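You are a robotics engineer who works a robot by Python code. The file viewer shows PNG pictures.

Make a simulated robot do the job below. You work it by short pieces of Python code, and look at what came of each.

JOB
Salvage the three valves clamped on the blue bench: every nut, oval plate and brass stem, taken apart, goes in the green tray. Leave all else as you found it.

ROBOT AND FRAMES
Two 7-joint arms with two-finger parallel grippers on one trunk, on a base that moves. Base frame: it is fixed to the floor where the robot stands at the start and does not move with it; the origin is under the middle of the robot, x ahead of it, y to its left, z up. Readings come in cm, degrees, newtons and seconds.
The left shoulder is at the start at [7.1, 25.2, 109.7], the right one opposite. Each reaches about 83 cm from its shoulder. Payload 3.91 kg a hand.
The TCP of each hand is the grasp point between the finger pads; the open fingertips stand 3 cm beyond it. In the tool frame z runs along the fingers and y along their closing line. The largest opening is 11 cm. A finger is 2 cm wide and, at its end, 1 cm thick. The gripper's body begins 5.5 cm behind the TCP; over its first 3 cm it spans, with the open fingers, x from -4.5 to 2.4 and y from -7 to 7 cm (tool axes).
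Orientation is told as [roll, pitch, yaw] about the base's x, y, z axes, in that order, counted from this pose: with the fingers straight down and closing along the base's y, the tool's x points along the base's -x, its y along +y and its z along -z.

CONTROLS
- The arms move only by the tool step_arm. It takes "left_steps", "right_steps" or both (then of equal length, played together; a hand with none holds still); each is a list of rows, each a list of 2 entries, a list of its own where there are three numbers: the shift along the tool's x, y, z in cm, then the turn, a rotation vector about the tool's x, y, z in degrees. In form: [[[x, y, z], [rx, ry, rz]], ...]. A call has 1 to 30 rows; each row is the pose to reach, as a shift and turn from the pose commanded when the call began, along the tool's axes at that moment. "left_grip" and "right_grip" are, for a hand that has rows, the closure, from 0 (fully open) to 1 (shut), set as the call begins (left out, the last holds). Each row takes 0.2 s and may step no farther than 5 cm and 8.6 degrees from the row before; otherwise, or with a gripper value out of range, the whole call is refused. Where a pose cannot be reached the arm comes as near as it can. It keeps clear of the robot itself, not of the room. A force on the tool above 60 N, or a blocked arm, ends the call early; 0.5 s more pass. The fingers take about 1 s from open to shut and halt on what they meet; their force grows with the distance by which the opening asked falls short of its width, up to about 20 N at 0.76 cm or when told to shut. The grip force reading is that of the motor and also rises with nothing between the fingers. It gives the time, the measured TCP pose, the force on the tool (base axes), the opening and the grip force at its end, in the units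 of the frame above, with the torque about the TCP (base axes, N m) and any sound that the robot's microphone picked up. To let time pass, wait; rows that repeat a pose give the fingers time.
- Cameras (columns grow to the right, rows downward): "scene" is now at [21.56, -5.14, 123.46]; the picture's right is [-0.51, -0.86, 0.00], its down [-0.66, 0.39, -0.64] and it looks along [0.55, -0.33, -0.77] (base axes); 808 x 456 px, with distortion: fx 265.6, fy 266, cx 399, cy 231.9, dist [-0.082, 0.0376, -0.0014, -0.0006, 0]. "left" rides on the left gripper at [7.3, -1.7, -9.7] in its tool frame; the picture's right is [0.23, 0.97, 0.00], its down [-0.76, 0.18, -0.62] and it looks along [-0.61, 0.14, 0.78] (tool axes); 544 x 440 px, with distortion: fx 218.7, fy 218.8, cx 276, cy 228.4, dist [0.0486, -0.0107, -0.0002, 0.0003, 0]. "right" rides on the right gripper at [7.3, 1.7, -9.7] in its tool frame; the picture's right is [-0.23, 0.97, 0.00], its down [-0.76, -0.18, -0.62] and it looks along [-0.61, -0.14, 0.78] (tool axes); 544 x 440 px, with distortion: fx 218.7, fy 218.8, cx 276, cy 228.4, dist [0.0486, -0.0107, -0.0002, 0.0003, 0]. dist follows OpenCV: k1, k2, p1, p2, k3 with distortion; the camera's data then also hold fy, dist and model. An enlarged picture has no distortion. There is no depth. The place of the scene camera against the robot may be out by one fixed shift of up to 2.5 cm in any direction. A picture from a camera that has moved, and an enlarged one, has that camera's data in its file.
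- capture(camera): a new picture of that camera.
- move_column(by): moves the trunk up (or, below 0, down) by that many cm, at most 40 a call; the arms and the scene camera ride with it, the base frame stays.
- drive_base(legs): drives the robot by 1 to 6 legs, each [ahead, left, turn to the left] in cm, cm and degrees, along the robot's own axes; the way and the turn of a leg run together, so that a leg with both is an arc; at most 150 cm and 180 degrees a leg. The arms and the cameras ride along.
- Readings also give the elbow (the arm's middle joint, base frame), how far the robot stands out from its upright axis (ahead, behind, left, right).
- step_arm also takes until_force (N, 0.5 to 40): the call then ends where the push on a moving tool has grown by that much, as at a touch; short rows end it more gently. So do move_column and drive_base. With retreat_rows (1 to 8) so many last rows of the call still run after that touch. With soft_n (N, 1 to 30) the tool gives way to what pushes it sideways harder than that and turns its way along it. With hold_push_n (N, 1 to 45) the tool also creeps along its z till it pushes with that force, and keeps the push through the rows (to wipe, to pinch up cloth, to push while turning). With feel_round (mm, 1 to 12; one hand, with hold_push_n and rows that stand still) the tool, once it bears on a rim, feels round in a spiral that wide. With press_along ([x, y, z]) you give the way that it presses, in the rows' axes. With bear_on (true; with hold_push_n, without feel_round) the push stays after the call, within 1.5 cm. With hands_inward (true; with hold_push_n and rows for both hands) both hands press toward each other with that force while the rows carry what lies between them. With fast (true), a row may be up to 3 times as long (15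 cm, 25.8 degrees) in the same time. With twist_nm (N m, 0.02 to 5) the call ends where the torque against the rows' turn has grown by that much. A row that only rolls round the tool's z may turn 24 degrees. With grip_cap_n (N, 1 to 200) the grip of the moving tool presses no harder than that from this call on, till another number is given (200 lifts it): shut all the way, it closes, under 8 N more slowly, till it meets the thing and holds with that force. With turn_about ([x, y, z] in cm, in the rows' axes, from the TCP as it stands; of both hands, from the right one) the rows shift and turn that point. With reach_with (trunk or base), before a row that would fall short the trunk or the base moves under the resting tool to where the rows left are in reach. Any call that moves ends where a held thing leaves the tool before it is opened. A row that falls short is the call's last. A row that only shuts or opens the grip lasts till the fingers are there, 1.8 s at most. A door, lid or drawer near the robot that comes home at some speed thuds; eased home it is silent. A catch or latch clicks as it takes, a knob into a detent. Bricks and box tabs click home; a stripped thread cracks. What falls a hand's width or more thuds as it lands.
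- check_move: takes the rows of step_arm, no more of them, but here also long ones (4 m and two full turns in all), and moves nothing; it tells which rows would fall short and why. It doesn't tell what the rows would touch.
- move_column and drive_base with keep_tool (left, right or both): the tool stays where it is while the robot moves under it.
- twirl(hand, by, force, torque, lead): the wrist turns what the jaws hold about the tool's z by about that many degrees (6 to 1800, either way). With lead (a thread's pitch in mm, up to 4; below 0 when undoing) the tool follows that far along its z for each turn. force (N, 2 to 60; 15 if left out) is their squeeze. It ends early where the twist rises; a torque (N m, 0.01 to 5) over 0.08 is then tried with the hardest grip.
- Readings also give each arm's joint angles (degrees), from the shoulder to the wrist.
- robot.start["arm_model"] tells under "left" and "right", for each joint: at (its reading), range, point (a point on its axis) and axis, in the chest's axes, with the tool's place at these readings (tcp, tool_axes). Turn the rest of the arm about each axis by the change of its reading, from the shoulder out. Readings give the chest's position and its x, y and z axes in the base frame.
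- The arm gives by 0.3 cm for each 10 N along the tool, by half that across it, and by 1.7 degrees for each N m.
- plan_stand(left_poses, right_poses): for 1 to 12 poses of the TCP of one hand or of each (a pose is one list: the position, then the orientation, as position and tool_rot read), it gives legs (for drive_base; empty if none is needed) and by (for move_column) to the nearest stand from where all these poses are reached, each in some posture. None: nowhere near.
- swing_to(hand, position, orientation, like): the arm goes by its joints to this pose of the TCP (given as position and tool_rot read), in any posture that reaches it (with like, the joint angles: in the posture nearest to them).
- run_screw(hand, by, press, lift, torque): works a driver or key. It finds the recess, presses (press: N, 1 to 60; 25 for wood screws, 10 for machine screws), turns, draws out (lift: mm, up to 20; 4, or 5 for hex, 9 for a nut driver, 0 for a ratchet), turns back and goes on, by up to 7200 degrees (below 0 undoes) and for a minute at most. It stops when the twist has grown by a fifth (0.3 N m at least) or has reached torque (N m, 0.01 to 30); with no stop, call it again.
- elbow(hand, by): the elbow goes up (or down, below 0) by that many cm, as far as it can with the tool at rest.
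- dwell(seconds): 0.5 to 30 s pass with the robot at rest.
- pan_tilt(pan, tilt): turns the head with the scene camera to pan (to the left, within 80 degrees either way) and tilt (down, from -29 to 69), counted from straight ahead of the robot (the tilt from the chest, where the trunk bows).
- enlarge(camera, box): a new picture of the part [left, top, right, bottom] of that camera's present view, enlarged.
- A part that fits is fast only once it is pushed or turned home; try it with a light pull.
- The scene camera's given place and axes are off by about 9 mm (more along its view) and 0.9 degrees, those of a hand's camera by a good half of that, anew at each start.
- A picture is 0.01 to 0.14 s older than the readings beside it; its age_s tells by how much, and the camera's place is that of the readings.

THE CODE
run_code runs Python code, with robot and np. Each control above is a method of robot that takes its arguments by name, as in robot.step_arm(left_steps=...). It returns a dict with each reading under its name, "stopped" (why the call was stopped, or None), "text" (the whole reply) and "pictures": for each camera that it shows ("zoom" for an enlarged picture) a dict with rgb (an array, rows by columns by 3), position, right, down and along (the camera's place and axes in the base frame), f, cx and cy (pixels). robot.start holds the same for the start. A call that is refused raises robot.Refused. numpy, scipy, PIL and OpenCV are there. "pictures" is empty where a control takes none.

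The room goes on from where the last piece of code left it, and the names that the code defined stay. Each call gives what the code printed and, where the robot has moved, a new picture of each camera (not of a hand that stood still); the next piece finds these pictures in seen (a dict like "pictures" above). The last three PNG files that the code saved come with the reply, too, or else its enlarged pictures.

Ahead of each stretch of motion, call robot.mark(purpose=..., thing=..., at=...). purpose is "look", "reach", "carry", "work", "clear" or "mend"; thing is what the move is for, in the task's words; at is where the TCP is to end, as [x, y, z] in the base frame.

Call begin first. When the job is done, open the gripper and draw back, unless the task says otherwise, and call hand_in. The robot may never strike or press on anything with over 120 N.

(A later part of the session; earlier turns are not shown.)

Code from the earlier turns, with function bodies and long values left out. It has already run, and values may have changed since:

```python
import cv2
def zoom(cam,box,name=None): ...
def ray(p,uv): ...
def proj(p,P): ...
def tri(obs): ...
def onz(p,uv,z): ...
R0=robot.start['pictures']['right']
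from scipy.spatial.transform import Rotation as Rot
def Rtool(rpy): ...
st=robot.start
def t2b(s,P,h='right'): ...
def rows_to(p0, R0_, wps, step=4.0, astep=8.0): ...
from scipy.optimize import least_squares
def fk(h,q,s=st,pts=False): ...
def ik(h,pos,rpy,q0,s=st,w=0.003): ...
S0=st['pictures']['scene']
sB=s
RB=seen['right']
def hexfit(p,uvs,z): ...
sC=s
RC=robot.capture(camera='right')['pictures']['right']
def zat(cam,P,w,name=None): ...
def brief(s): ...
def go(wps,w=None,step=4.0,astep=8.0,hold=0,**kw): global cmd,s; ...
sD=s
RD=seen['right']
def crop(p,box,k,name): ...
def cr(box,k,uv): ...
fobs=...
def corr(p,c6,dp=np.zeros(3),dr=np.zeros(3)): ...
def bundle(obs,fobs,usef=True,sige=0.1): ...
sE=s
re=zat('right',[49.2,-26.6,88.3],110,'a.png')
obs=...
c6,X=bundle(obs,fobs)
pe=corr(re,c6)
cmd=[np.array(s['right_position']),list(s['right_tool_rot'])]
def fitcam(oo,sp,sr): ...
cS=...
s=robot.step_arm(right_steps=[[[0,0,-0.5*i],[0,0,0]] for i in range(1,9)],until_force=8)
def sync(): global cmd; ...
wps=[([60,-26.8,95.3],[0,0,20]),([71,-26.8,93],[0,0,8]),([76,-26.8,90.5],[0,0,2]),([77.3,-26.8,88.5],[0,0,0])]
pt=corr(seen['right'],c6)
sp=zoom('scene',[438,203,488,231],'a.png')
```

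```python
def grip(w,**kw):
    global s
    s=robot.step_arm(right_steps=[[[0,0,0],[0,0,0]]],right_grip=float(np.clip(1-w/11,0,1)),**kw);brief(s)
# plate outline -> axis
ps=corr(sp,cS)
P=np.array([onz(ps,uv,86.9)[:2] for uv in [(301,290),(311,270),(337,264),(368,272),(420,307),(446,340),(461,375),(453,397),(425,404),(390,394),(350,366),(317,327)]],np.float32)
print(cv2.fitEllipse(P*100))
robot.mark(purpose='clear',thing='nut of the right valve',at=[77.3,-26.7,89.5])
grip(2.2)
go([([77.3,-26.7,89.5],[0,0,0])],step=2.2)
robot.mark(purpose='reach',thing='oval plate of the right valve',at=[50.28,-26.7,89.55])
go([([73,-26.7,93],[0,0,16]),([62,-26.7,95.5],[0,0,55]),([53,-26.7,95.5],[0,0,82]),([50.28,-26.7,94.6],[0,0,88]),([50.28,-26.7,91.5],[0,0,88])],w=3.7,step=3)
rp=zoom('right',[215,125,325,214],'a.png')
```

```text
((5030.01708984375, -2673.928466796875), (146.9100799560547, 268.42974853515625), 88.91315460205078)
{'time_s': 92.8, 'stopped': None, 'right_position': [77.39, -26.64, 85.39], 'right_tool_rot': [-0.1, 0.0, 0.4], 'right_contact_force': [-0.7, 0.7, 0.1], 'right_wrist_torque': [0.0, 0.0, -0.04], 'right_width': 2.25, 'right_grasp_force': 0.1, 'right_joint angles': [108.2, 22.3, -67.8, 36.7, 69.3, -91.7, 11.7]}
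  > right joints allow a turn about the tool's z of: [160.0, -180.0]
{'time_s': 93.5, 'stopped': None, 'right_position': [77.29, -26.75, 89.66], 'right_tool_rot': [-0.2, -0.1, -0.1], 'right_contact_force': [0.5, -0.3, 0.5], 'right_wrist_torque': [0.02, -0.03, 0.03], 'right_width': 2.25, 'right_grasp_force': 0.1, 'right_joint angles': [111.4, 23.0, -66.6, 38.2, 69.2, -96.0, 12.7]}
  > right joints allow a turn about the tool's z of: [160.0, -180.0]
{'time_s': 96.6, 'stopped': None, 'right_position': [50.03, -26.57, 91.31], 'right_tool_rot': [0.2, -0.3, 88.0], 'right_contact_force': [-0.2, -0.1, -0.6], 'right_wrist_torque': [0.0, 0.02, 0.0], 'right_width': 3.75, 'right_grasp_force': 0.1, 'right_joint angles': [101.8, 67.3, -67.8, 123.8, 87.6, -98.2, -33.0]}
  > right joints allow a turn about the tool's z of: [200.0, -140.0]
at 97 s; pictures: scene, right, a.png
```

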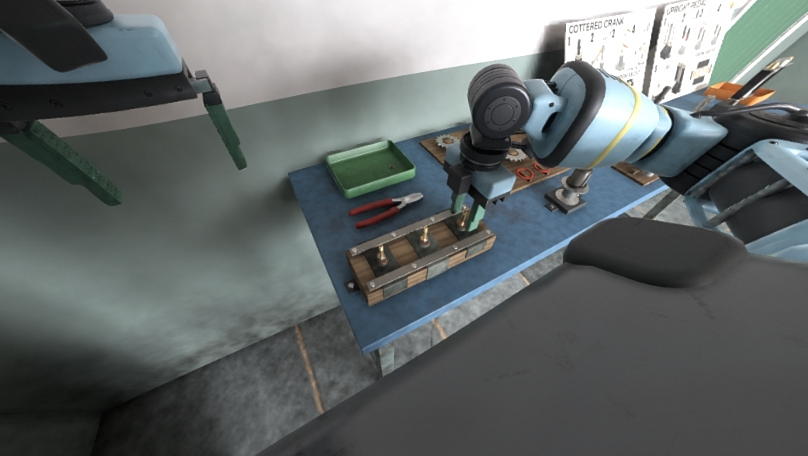

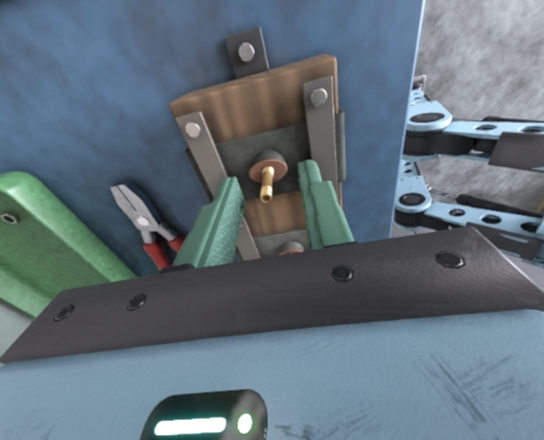

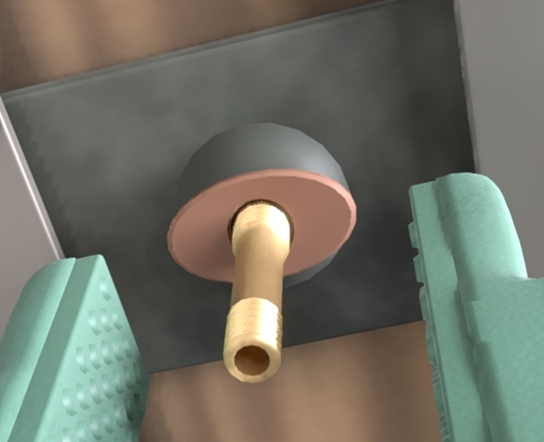

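```python
sG=s
pp=corr(rp,c6)
print(onz(pp,(252,360),90.3),onz(pp,(261,226),86.9),onz(pe,(207,293),90.3))
obs+=[('G',rp,'t3',(252,360)),('G',seen['right'],'N4',(318.5,97)),('G',seen['right'],'F4',(193,130)),('G',seen['right'],'T',(246.5,52))]
fobs+=[(sG,rp,(1,-1),(102,254)),(sG,rp,(-1,-1),(150,377)),(sG,rp,(1,1),(409,186))]
c6,X=bundle(obs,fobs)
print((X['t3']-np.array(s['right_position']))@Rtool(s['right_tool_rot']))
sg=zoom('scene',[435,200,495,234],'b.png')
print(rp['position'],t2b(s,[7.42,1.69,-9.64]))
```

```text
[ 50.06 -26.52  90.3 ] [ 50.06 -26.6   86.9 ] [ 50.28 -26.65  90.3 ]
chi2 126.27364619607161 92 cam [ 0.55  0.71  0.48 -0.75 -0.55 -0.3 ] [0.04 0.07 0.11 0.15 0.16 0.15] fing [-0.03  0.12  0.  ] [0.01 0.02 0.1 ]
N4 [ 46.19 -30.13  86.91] [0.05 0.04 0.14]
T [ 49.89 -33.    82.7 ] [0.06 0.05 0.17]
n2 [ 50.66 -17.99  87.22] [0.15 0.17 0.37]
n3 [ 50.13 -26.74  87.62] [0.05 0.04 0.15]
t1 [50.87 -9.58 90.31] [0.15 0.17 0.25]
t2 [ 50.66 -17.99  90.1 ] [0.15 0.17 0.3 ]
t3 [ 50.13 -26.74  90.48] [0.05 0.04 0.13]
[[ 0.03 -0.13  0.03 -0.03 -0.02  0.07]
 [-0.   -0.01 -0.07 -0.06  0.04 -0.02]
 [-0.05 -0.    0.02  0.1   0.   -0.09]
 [-0.01  0.07  0.02  0.    0.02  0.07]
 [-0.   -0.01  0.   -0.    0.01 -0.01]
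 [ 0.07 -0.04 -0.   -0.01 -0.03 -0.04]]
[ 0.17 -0.11  0.82]
[ 48.02 -33.82 101.05] [ 48.11 -33.98 100.92]
at 97 s; pictures: b.png
```

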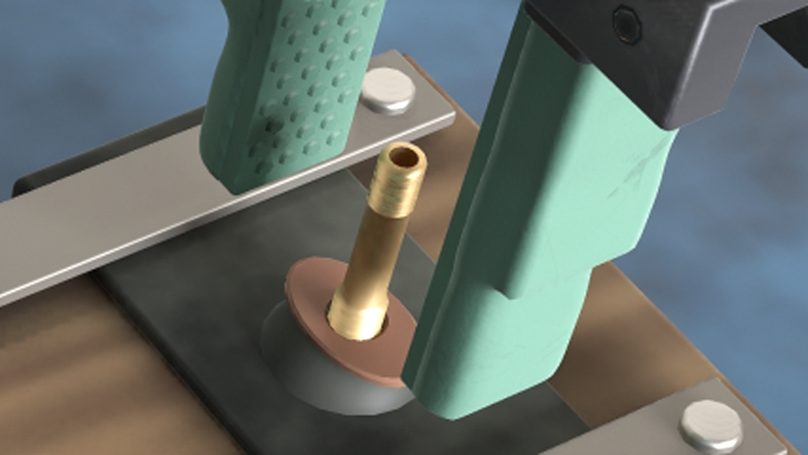

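```python
prs=[(st,R0),(sB,RB),(sC,RC),(sD,RD),(sE,re),(sG,rp)]
Ct=np.mean([(p['position']-np.array(s_['right_position']))@Rtool(s_['right_tool_rot']) for s_,p in prs],0)
Mt=Rot.from_matrix([Rtool(s_['right_tool_rot']).T@np.array([p['right'],p['down'],p['along']]).T for s_,p in prs]).mean().as_matrix()
def tcam(p,c=None):
    q=dict(p);q['position']=Ct;q['right'],q['down'],q['along']=Mt.T;return corr(q,cT if c is None else c)
def f_(x):
    r=[]
    for s_,p,(sx,sy),uv in fobs: r+=list((proj(tcam(p,x[:6]),[sx*(1+x[6]),sy*(s_['right_width']/2+x[7]),3])-uv)/(0.4*p['f']/218.7))
    return np.r_[r,(x[3:6]-[-.82,-.56,-.36])/.15,x[6]/.15,x[7]/.15]
o=least_squares(f_,np.r_[c6,0,0.1]);cT=o.x[:6];print(o.x,2*o.cost,Ct)
def rel(p,uv,z):
    # offset (base axes) of a point at height z from the tool's axis at the fingertips
    o_,r=ray(tcam(p),uv);Rt=Rtool(s['right_tool_rot']);o_=Rt@o_;r=Rt@r
    P=o_+r*((z-s['right_position'][2])-o_[2])/r[2]
    return (P-Rt@[0,0,3])[:2]
print(rel(rp,(252,360),90.3),rel(rp,(261,226),86.9),rel(rp,(167,243),86.85),rel(rp,(356,208),86.85))
```

```text
[ 0.54  0.64  0.77 -0.82 -0.54 -0.37 -0.04  0.07] 11.263746927905025 [ 7.41  1.72 -9.68]
[ 0.1  -0.23] [ 0.11 -0.26] [ 1.45 -0.33] [-1.2  -0.15]
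at 97 s; pictures: none, as the robot has not moved
```

```python
def by(d,n=None,drpy=(0,0,0),**kw):
    return go([(cmd[0]+np.array(d,float),list(np.array(cmd[1],float)+drpy))],**kw)
by([0.11,-0.15,-1.8],step=0.6,w=3.3)
grip(0,grip_cap_n=10)
rp2=zoom('right',[215,125,325,214],'a.png')
sg=zoom('scene',[435,200,495,234],'b.png')
```

```text
{'time_s': 97.8, 'stopped': None, 'right_position': [50.28, -26.61, 89.57], 'right_tool_rot': [0.2, -0.3, 88.0], 'right_contact_force': [-0.2, -0.2, 0.4], 'right_wrist_torque': [0.01, 0.04, 0.02], 'right_width': 3.32, 'right_grasp_force': 0.0, 'right_joint angles': [99.8, 67.4, -68.7, 123.5, 85.4, -96.2, -33.6]}
  > right joints allow a turn about the tool's z of: [200.0, -130.0]
{'time_s': 98.5, 'stopped': None, 'right_position': [50.29, -26.61, 89.58], 'right_tool_rot': [0.2, -0.3, 88.0], 'right_contact_force': [-1.0, -0.2, 0.3], 'right_wrist_torque': [-0.04, -0.03, 0.01], 'right_width': 2.6, 'right_grasp_force': 9.7, 'right_joint angles': [99.8, 67.4, -68.6, 123.5, 85.4, -96.2, -33.6]}
  > right joints allow a turn about the tool's z of: [200.0, -130.0]
at 99 s; pictures: scene, right, a.png, b.png
```

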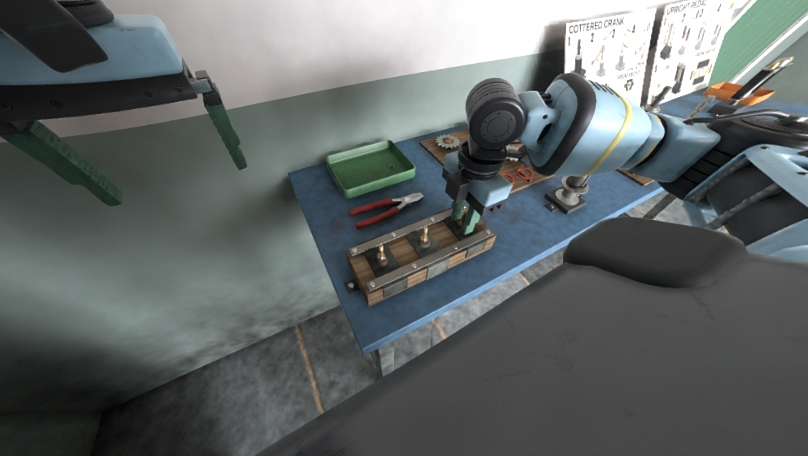

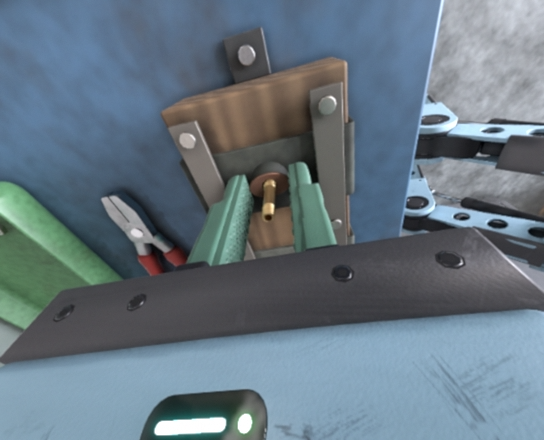

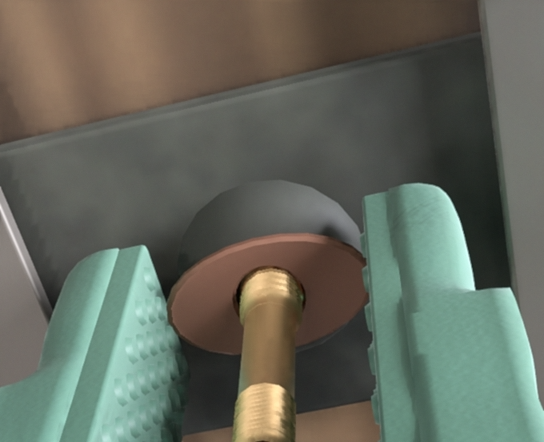

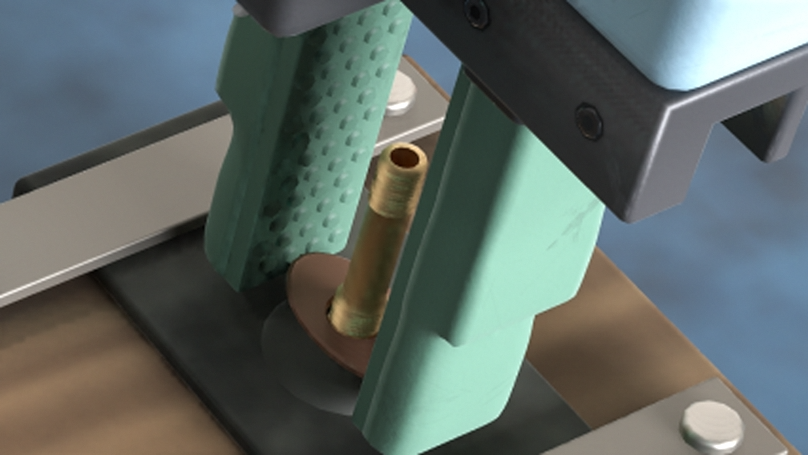

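```python
robot.mark(purpose='carry',thing='oval plate of the right valve',at=[50.3,-26.6,94.4])
by([-0.04,0,4.8],step=0.4,until_force=7)
rp2=zoom('right',[215,125,325,214],'a.png')
sg=zoom('scene',[430,185,510,230],'b.png')
```

```text
{'time_s': 101.5, 'stopped': None, 'right_position': [50.34, -26.82, 94.51], 'right_tool_rot': [0.2, -0.3, 88.0], 'right_contact_force': [0.1, 0.3, -0.2], 'right_wrist_torque': [0.0, 0.0, -0.03], 'right_width': 2.6, 'right_grasp_force': 10.0, 'right_joint angles': [104.4, 66.7, -64.8, 122.8, 91.1, -102.3, -33.1]}
  > right joints allow a turn about the tool's z of: [200.0, -140.0]
at 102 s; pictures: scene, right, a.png, b.png
```

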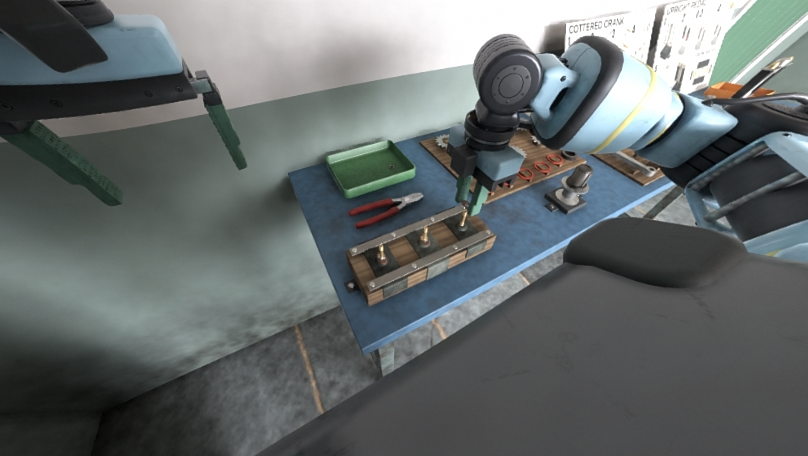

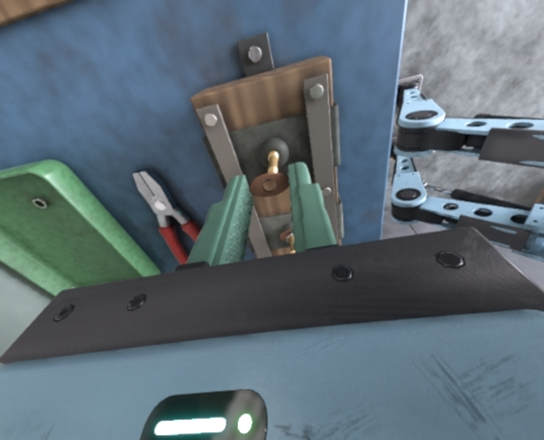

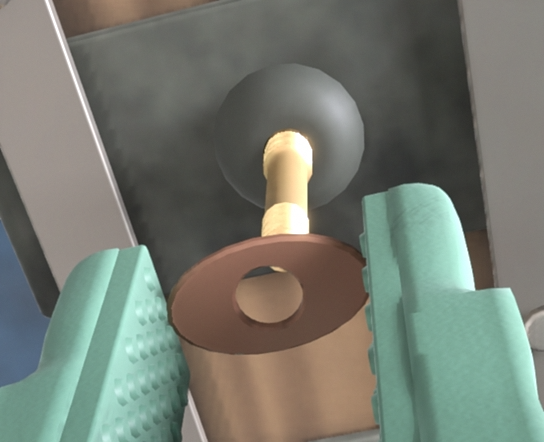

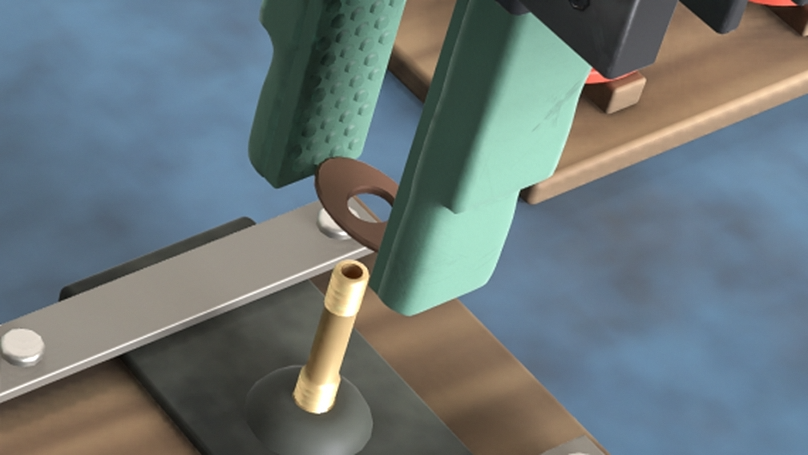

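```python
print('wall',onz(corr(S0,cS),(262,163),82))
def to_tray(x,y,yaw,z=85.55,zt=95.5):
    p=cmd[0].copy();y0=cmd[1][2];e=np.array([x,y,0.])
    def w_(f,zz): return ([p[0]+(x-p[0])*f,p[1]+(y-p[1])*f,zz],[0,0,y0+(yaw-y0)*f])
    go([w_(.12,max(zt,p[2])-.2),w_(.45,max(zt,p[2])),w_(.8,z+8),w_(.95,z+5.5),w_(1,z+3),w_(1,z+1.2),w_(1,z+.4),w_(1,z)],step=3.5)
def from_tray(x,y,yaw,z,w):
    p=cmd[0].copy();y0=cmd[1][2]
    def w_(f,zz): return ([p[0]+(x-p[0])*f,p[1]+(y-p[1])*f,zz],[0,0,y0+(yaw-y0)*f])
    go([w_(.12,max(94,p[2])),w_(.5,96),w_(.9,96),w_(1,95),w_(1,94),w_(1,z)],step=3.2,w=w)
robot.mark(purpose='carry',thing='oval plate of the right valve',at=[76.7,-23.8,85.55])
to_tray(76.7,-23.8,88)
if not s['stopped'] and s['right_width']>2.3:
    robot.mark(purpose='clear',thing='oval plate of the right valve',at=[76.7,-23.8,90.5])
    grip(3.4)
    by([0,0,5],step=2.5)
    rt=zoom('right',[200,100,340,213],'b.png')
    robot.mark(purpose='reach',thing='brass stem of the right valve',at=[50.3,-26.75,90.9])
    from_tray(50.33,-26.8,88,91.0,2.6)
    rp2=zoom('right',[215,135,325,224],'a.png')
```

```text
wall [88.71 -2.54 82.  ]
{'time_s': 104.5, 'stopped': None, 'right_position': [76.79, -23.69, 85.59], 'right_tool_rot': [0.1, -0.1, 88.0], 'right_contact_force': [-0.3, 0.0, -0.3], 'right_wrist_torque': [-0.04, -0.04, -0.01], 'right_width': 2.6, 'right_grasp_force': 10.0, 'right_joint angles': [108.5, 22.8, -71.2, 42.7, 72.5, -91.8, -70.2]}
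  > right joints allow a turn about the tool's z of: [240.0, -100.0]
{'time_s': 105.0, 'stopped': None, 'right_position': [76.77, -23.72, 85.6], 'right_tool_rot': [0.0, -0.1, 88.0], 'right_contact_force': [0.1, 0.0, 0.2], 'right_wrist_torque': [-0.04, -0.01, 0.01], 'right_width': 3.39, 'right_grasp_force': 0.1, 'right_joint angles': [108.5, 22.8, -71.2, 42.7, 72.5, -91.8, -70.1]}
  > right joints allow a turn about the tool's z of: [240.0, -100.0]
{'time_s': 105.9, 'stopped': None, 'right_position': [76.66, -23.84, 90.69], 'right_tool_rot': [0.0, -0.1, 88.0], 'right_contact_force': [0.3, 0.0, 0.4], 'right_wrist_torque': [0.04, -0.02, -0.01], 'right_width': 3.39, 'right_grasp_force': 0.1, 'right_joint angles': [113.3, 24.2, -72.3, 44.9, 75.2, -96.1, -69.0]}
  > right joints allow a turn about the tool's z of: [240.0, -100.0]
{'time_s': 108.8, 'stopped': None, 'right_position': [50.29, -26.76, 91.04], 'right_tool_rot': [0.0, -0.1, 88.0], 'right_contact_force': [0.3, 0.1, 0.7], 'right_wrist_torque': [0.0, 0.01, -0.04], 'right_width': 2.67, 'right_grasp_force': 0.1, 'right_joint angles': [99.7, 67.1, -66.2, 123.5, 86.4, -98.4, -33.5]}
  > right joints allow a turn about the tool's z of: [200.0, -130.0]
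at 109 s; pictures: scene, right, b.png, a.png
```

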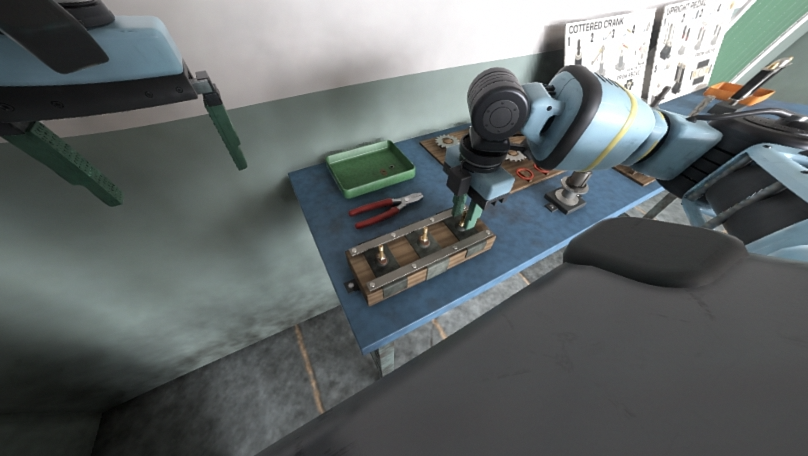

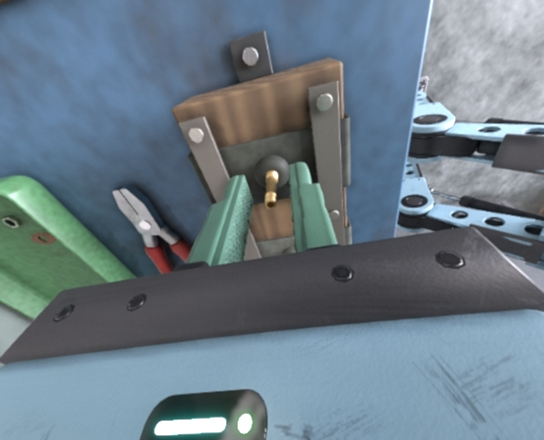

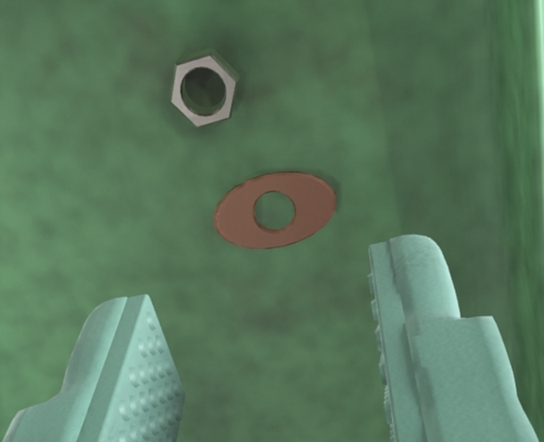

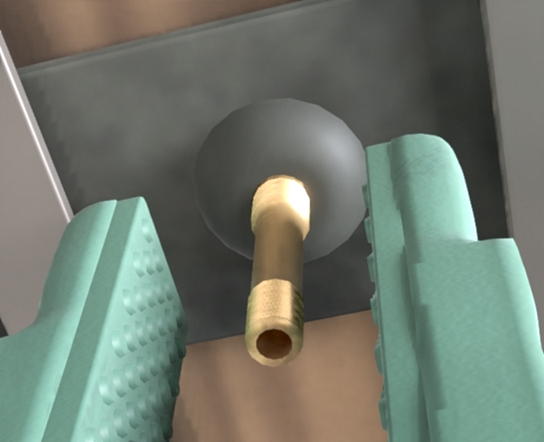

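```python
d=rel(rp2,(274,345),90.3);print(d)
by([d[0],d[1]*.5,-0.3])
grip(0,grip_cap_n=200)
robot.mark(purpose='work',thing='brass stem of the right valve',at=(cmd[0]+[0,0,1.5]).tolist())
by([0,0,1.5],step=0.15,until_force=35)
rp2=zoom('right',[215,135,325,224],'a.png')
sg=zoom('scene',[430,195,500,234],'b.png')
```

```text
[-0.08  0.11]
{'time_s': 109.3, 'stopped': None, 'right_position': [50.18, -26.79, 90.67], 'right_tool_rot': [0.0, -0.1, 88.0], 'right_contact_force': [-0.4, 0.2, 0.7], 'right_wrist_torque': [0.02, 0.0, -0.03], 'right_width': 2.67, 'right_grasp_force': 0.0, 'right_joint angles': [99.3, 67.1, -66.4, 123.7, 86.0, -98.1, -33.4]}
  > right joints allow a turn about the tool's z of: [200.0, -140.0]
{'time_s': 110.1, 'stopped': None, 'right_position': [50.17, -26.79, 90.68], 'right_tool_rot': [0.0, -0.1, 88.0], 'right_contact_force': [0.2, 0.0, -0.4], 'right_wrist_torque': [-0.05, 0.0, -0.01], 'right_width': 0.55, 'right_grasp_force': 19.9, 'right_joint angles': [99.3, 67.2, -66.4, 123.7, 86.0, -98.1, -33.4]}
  > right joints allow a turn about the tool's z of: [200.0, -140.0]
{'time_s': 112.4, 'stopped': None, 'right_position': [50.28, -26.66, 92.25], 'right_tool_rot': [0.0, -0.1, 88.0], 'right_contact_force': [-0.2, 0.9, -13.7], 'right_wrist_torque': [0.01, 0.02, 0.0], 'right_width': 0.52, 'right_grasp_force': 19.7, 'right_joint angles': [100.8, 66.9, -65.1, 123.8, 87.9, -100.1, -32.9]}
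  > right joints allow a turn about the tool's z of: [200.0, -140.0]
at 112 s; pictures: scene, right, a.png, b.png
```

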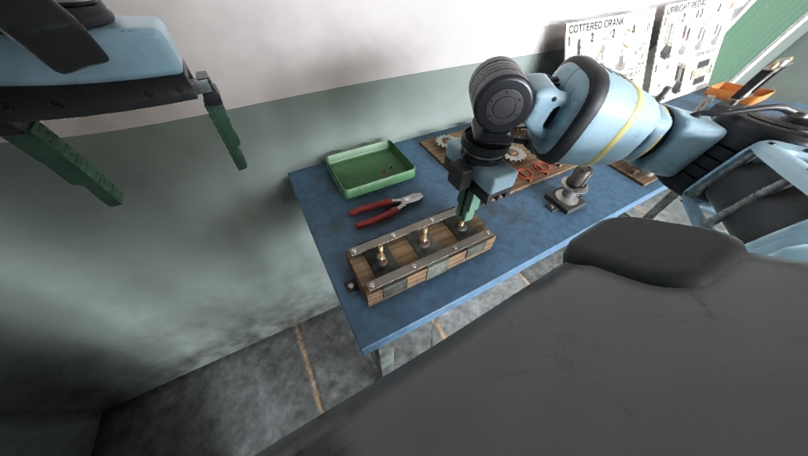

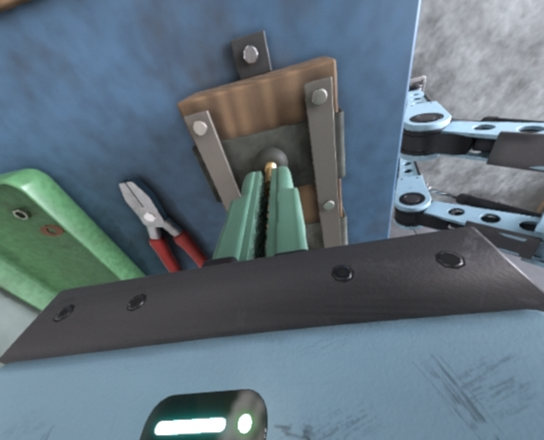

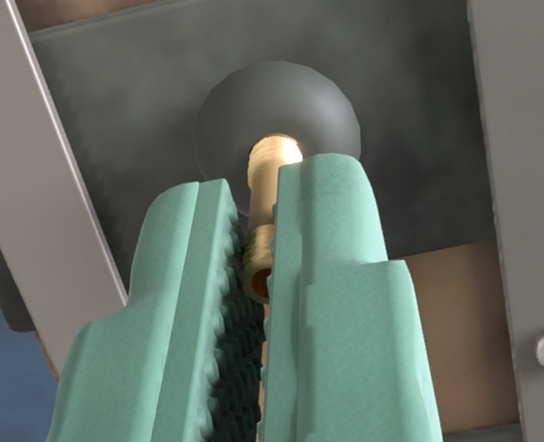

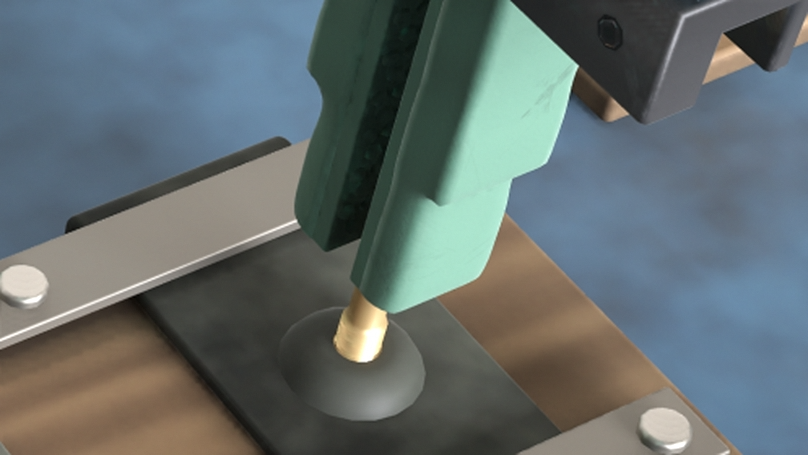

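```python
def onaxis(p,uv,xy):
    o_,r=ray(p,uv);t=((np.array(xy)-o_[:2])@r[:2])/(r[:2]@r[:2]);return o_+t*r
print('tip in tool',onaxis(tcam(rp2),(266,283),(0,0)),'cone',onaxis(tcam(rp2),(278,143),(0,0)))
print(onaxis(corr(sg,cS),(352,365),(50.3,-26.73)))
c_=robot.capture(camera='right');print(c_['text'])
za=zoom('scene',[446,208,480,236],'a.png')
zb=zoom('right',[245,140,300,195],'b.png')
zc=zoom('right',[100,170,220,280],'c.png')
```

```text
tip in tool [ 0.01 -0.02  1.95] cone [-0.    0.    6.08]
[ 50.31 -26.73  86.21]
taken
at 112 s; pictures: a.png, b.png, c.png
```

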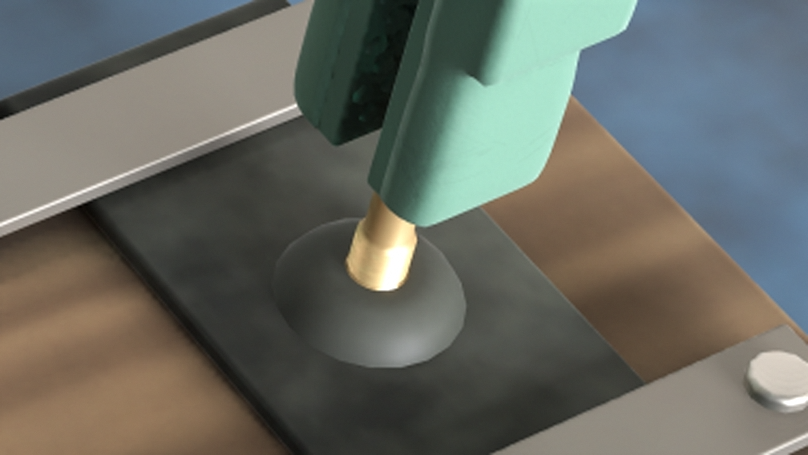

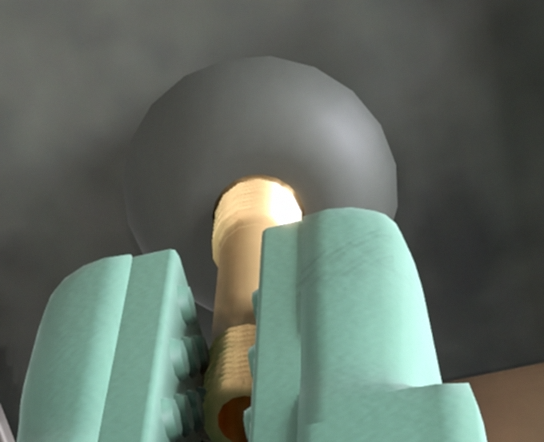

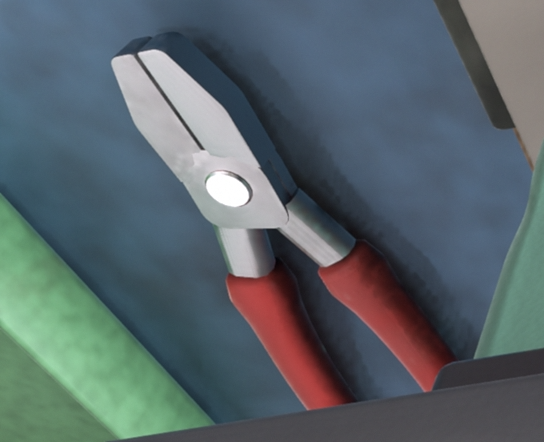

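```python
robot.mark(purpose='mend',thing='brass stem of the right valve',at=(cmd[0]+[0,0,-2.1]).tolist())
grip(1.5)
by([0,0,-2.1],step=1.1)
grip(0)
robot.mark(purpose='work',thing='brass stem of the right valve',at=(cmd[0]+[0,0,0.7]).tolist())
by([0,0,0.3],step=0.15,hold=2)
za=zoom('scene',[446,208,480,236],'a.png')
by([0,0,0.4],drpy=(0,0,-40),astep=8,hold=2)
zb=zoom('scene',[446,208,480,236],'b.png')
zc=zoom('right',[225,150,315,230],'c.png')
```

```text
{'time_s': 113.1, 'stopped': None, 'right_position': [50.29, -26.69, 92.22], 'right_tool_rot': [-0.1, -0.1, 88.0], 'right_contact_force': [0.8, -0.4, -0.1], 'right_wrist_torque': [0.02, 0.02, 0.01], 'right_width': 1.5, 'right_grasp_force': 0.2, 'right_joint angles': [100.7, 66.9, -65.0, 123.7, 87.8, -100.0, -33.0]}
  > right joints allow a turn about the tool's z of: [200.0, -140.0]
{'time_s': 113.9, 'stopped': None, 'right_position': [50.13, -26.56, 89.97], 'right_tool_rot': [0.1, -0.1, 88.0], 'right_contact_force': [0.1, -0.9, -0.4], 'right_wrist_torque': [0.02, -0.03, -0.01], 'right_width': 1.5, 'right_grasp_force': 0.1, 'right_joint angles': [98.2, 67.0, -66.2, 123.7, 85.2, -97.7, -33.4]}
  > right joints allow a turn about the tool's z of: [200.0, -130.0]
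{'time_s': 114.4, 'stopped': None, 'right_position': [50.15, -26.56, 89.96], 'right_tool_rot': [0.1, -0.1, 88.0], 'right_contact_force': [1.6, -0.4, -0.4], 'right_wrist_torque': [0.04, -0.02, 0.0], 'right_width': 0.6, 'right_grasp_force': 19.4, 'right_joint angles': [98.2, 67.0, -66.2, 123.7, 85.2, -97.6, -33.4]}
  > right joints allow a turn about the tool's z of: [200.0, -130.0]
{'time_s': 115.3, 'stopped': None, 'right_position': [50.15, -26.56, 89.97], 'right_tool_rot': [0.1, -0.1, 88.0], 'right_contact_force': [0.2, 0.4, -9.0], 'right_wrist_torque': [0.0, 0.02, 0.0], 'right_width': 0.6, 'right_grasp_force': 19.8, 'right_joint angles': [98.2, 67.0, -66.1, 123.7, 85.3, -97.7, -33.4]}
  > right joints allow a turn about the tool's z of: [200.0, -130.0]
{'time_s': 116.9, 'stopped': None, 'right_position': [50.28, -26.67, 90.27], 'right_tool_rot': [0.2, -0.1, 47.6], 'right_contact_force': [-3.7, -1.7, -11.1], 'right_wrist_torque': [-0.04, 0.11, 0.02], 'right_width': 0.59, 'right_grasp_force': 19.8, 'right_joint angles': [97.7, 66.8, -65.2, 123.5, 85.4, -98.2, 6.9]}
  > right joints allow a turn about the tool's z of: [160.0, -180.0]
at 117 s; pictures: scene, right, a.png, b.png, c.png
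```

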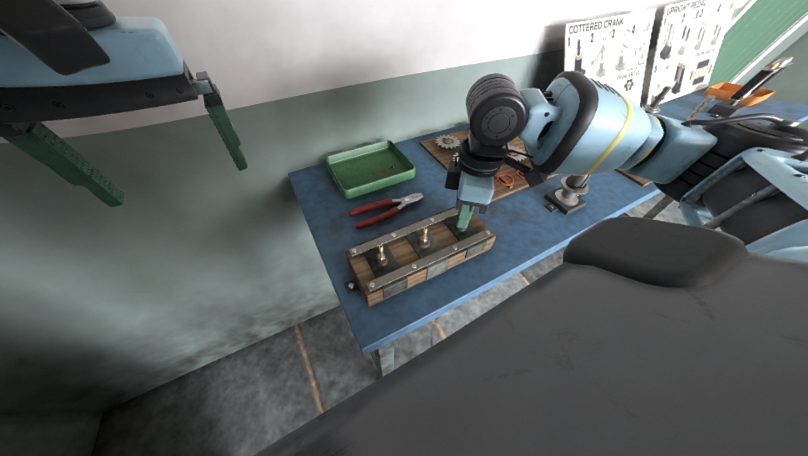

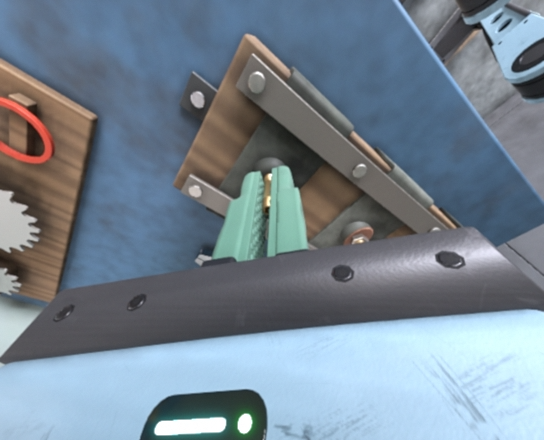

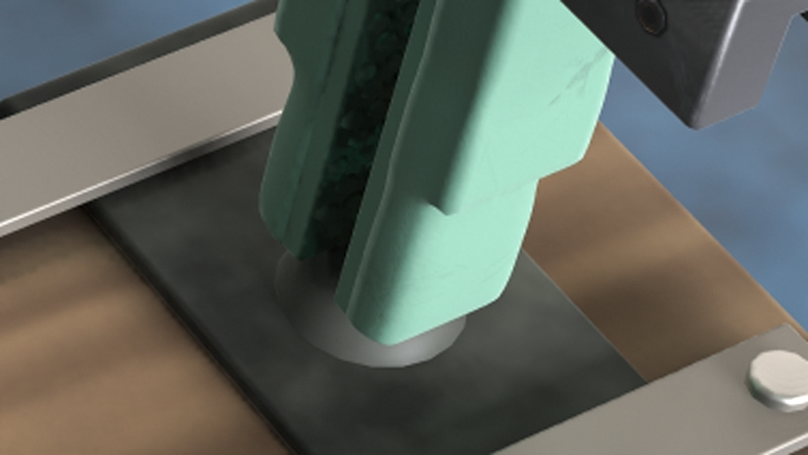

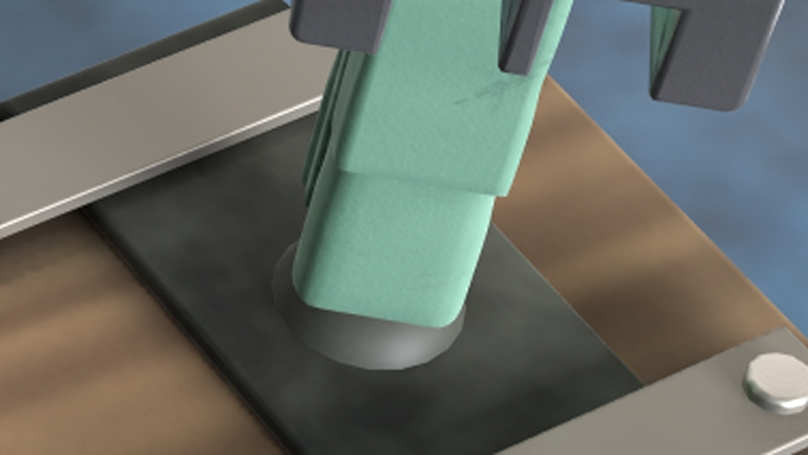

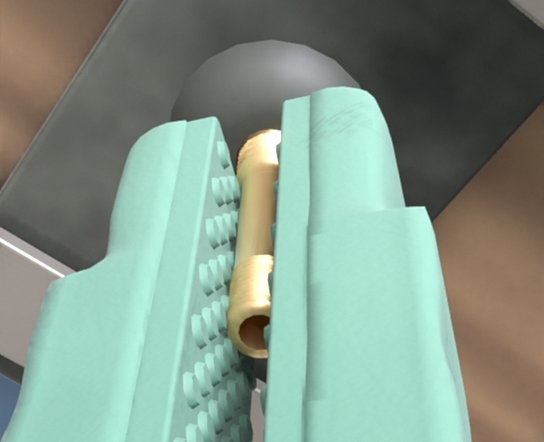

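```python
print('tip in tool',onaxis(tcam(zc),(257,334),(0,0)))
for zz in (3.4,3.6,3.8,4,4.2):
    an=np.linspace(0,2*np.pi,60);Q=proj(tcam(zc),np.c_[1.2*np.cos(an),1.2*np.sin(an),zz+0*an]);print(zz,Q.min(0),Q.max(0))
for zz in (5.4,5.6,5.8,6,6.2):
    Q=proj(tcam(rp2),np.c_[1.2*np.cos(an),1.2*np.sin(an),zz+0*an]);print(zz,Q.min(0),Q.max(0))
zd=zoom('right',[245,150,295,220],'c.png')
```

```text
tip in tool [ 0.01 -0.03  0.06]
3.4 [168.9   71.21] [374.99 259.02]
3.6 [170.57  63.95] [374.43 250.57]
3.8 [172.2   56.85] [373.88 242.29]
4 [173.8   49.91] [373.35 234.17]
4.2 [175.37  43.12] [372.83 226.22]
5.4 [193.51  79.72] [359.35 237.08]
5.6 [194.73  74.5 ] [358.94 230.87]
5.8 [195.92  69.39] [358.55 224.79]
6 [197.08  64.38] [358.16 218.81]
6.2 [198.23  59.47] [357.77 212.94]
at 117 s; pictures: c.png
```

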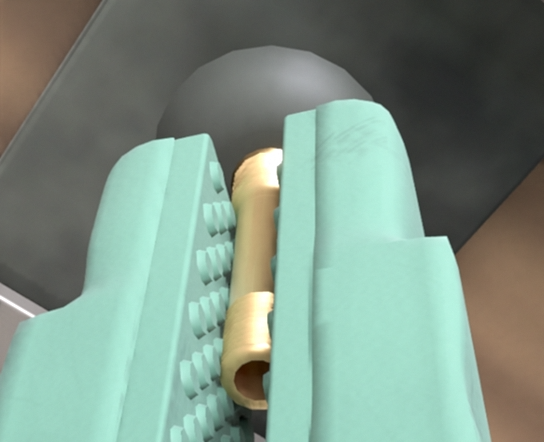

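```python
robot.mark(purpose='work',thing='brass stem of the right valve',at=cmd[0].tolist())
s=robot.step_arm(right_steps=[[[0,0,0],[a_,0,0]] for a_ in (2,4,6,8,8,8)],turn_about=[0,0,4.2],twist_nm=0.8);brief(s)
zb=zoom('scene',[435,200,495,240],'b.png')
zc=zoom('right',[225,150,315,230],'c.png')
```

```text
{'time_s': 119.0, 'stopped': None, 'right_position': [49.94, -26.45, 90.39], 'right_tool_rot': [-7.1, 0.0, 47.6], 'right_contact_force': [3.3, -5.4, -11.3], 'right_wrist_torque': [0.32, 0.39, -0.01], 'right_width': 0.7, 'right_grasp_force': 19.4, 'right_joint angles': [99.8, 66.8, -68.3, 128.6, 78.8, -98.8, 11.5]}
  > right joints allow a turn about the tool's z of: [160.0, -180.0]
at 119 s; pictures: scene, right, b.png, c.png
```

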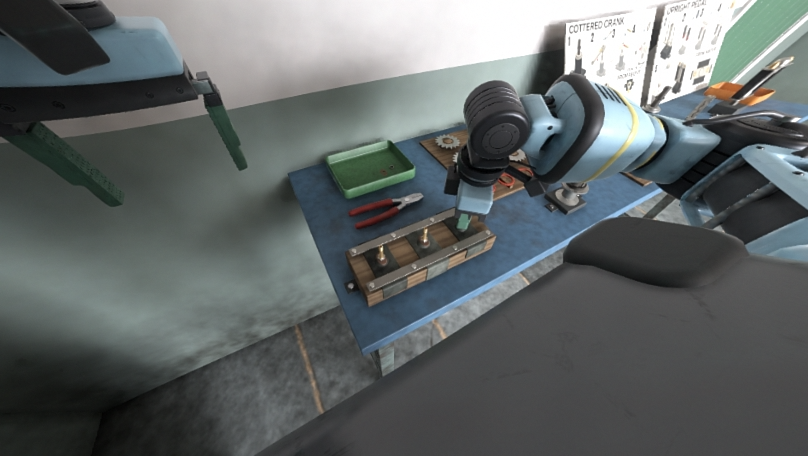

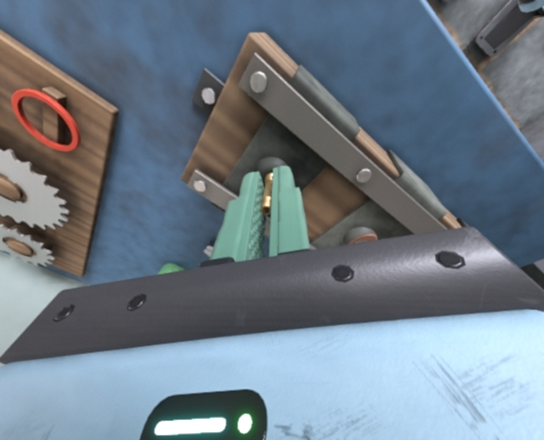

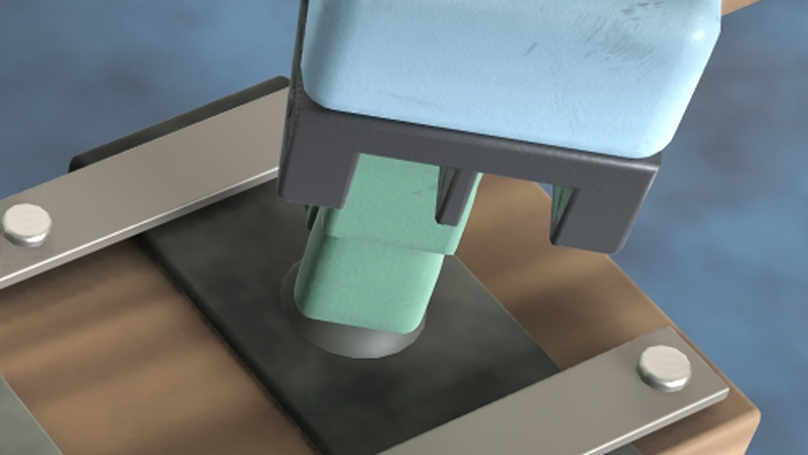

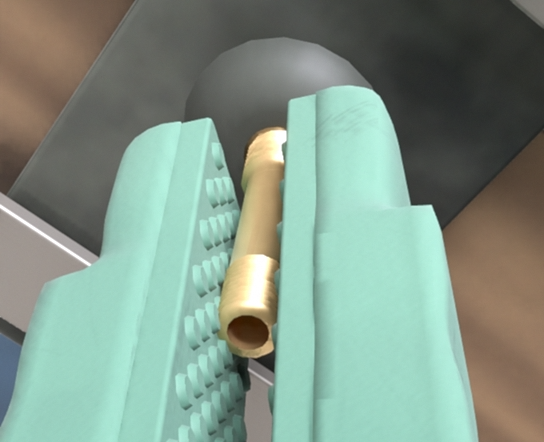

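```python
s=robot.step_arm(right_steps=[[[0,0,0],[a_,0,0]] for a_ in (-4,-8,-12,-16,-16,-16)],turn_about=[0,0,4.2]);brief(s)
za=zoom('right',[225,150,315,230],'a.png')
s=robot.step_arm(right_steps=[[[0,0,0],[a_,0,0]] for a_ in (4,8,8,8)],turn_about=[0,0,4.2]);brief(s)
zb=zoom('scene',[435,200,495,240],'b.png')
zc=zoom('right',[225,150,315,230],'c.png')
```

```text
{'time_s': 120.3, 'stopped': None, 'right_position': [50.5, -26.92, 90.43], 'right_tool_rot': [7.4, -0.4, 48.0], 'right_contact_force': [-4.9, 3.8, -11.0], 'right_wrist_torque': [-0.37, -0.31, -0.01], 'right_width': 0.72, 'right_grasp_force': 20.1, 'right_joint angles': [98.4, 67.1, -65.7, 118.5, 92.3, -97.1, 2.2]}
  > right joints allow a turn about the tool's z of: [170.0, -170.0]
{'time_s': 121.2, 'stopped': None, 'right_position': [50.22, -26.73, 90.46], 'right_tool_rot': [0.4, -0.4, 47.9], 'right_contact_force': [-1.2, 0.8, -9.5], 'right_wrist_torque': [-0.03, 0.03, 0.04], 'right_width': 0.6, 'right_grasp_force': 19.9, 'right_joint angles': [98.8, 67.4, -66.3, 123.6, 85.9, -97.4, 6.4]}
  > right joints allow a turn about the tool's z of: [160.0, -180.0]
at 121 s; pictures: scene, right, a.png, b.png, c.png
```

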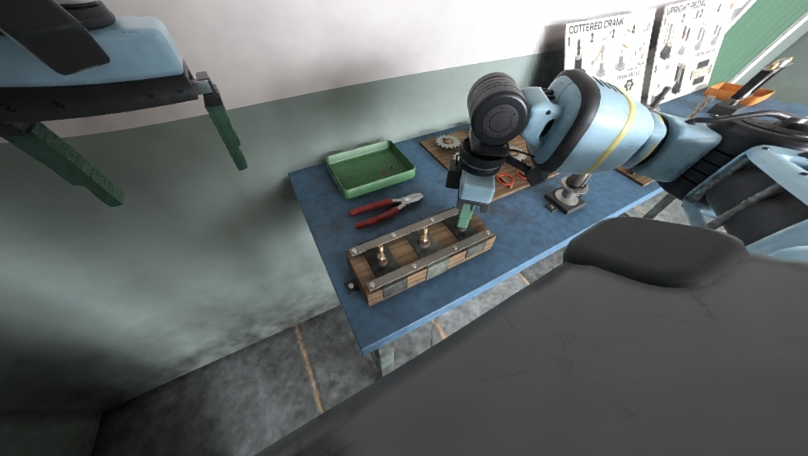

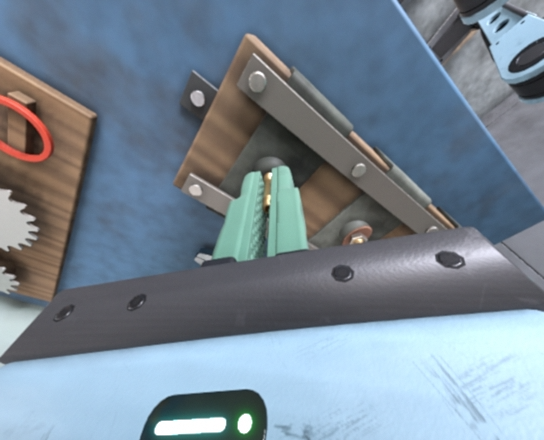

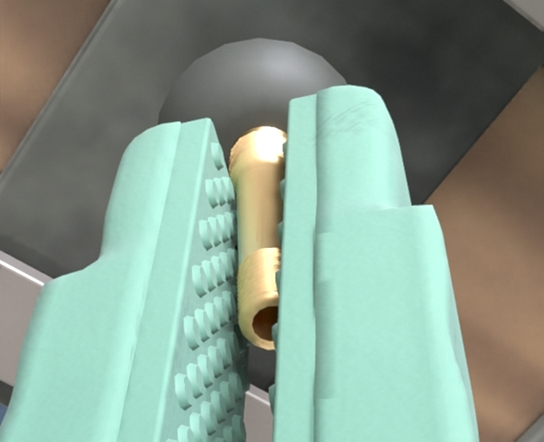

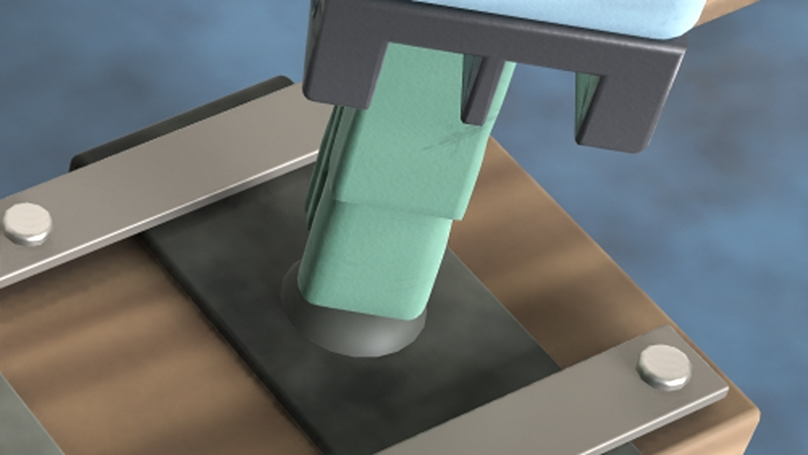

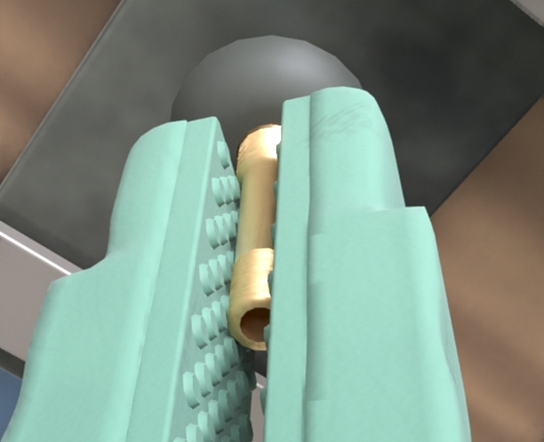

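```python
by([0,0,0],drpy=(0,0,40),astep=8,hold=3)
zb=zoom('scene',[446,208,480,236],'b.png')
zc=zoom('right',[225,150,315,230],'c.png')
```

```text
{'time_s': 122.9, 'stopped': None, 'right_position': [50.2, -26.71, 90.5], 'right_tool_rot': [0.2, -0.2, 87.7], 'right_contact_force': [-1.5, 0.9, -5.7], 'right_wrist_torque': [0.0, 0.02, 0.02], 'right_width': 0.52, 'right_grasp_force': 20.3, 'right_joint angles': [100.1, 67.2, -67.5, 123.6, 86.2, -97.5, -33.1]}
  > right joints allow a turn about the tool's z of: [200.0, -140.0]
at 123 s; pictures: scene, right, b.png, c.png
```

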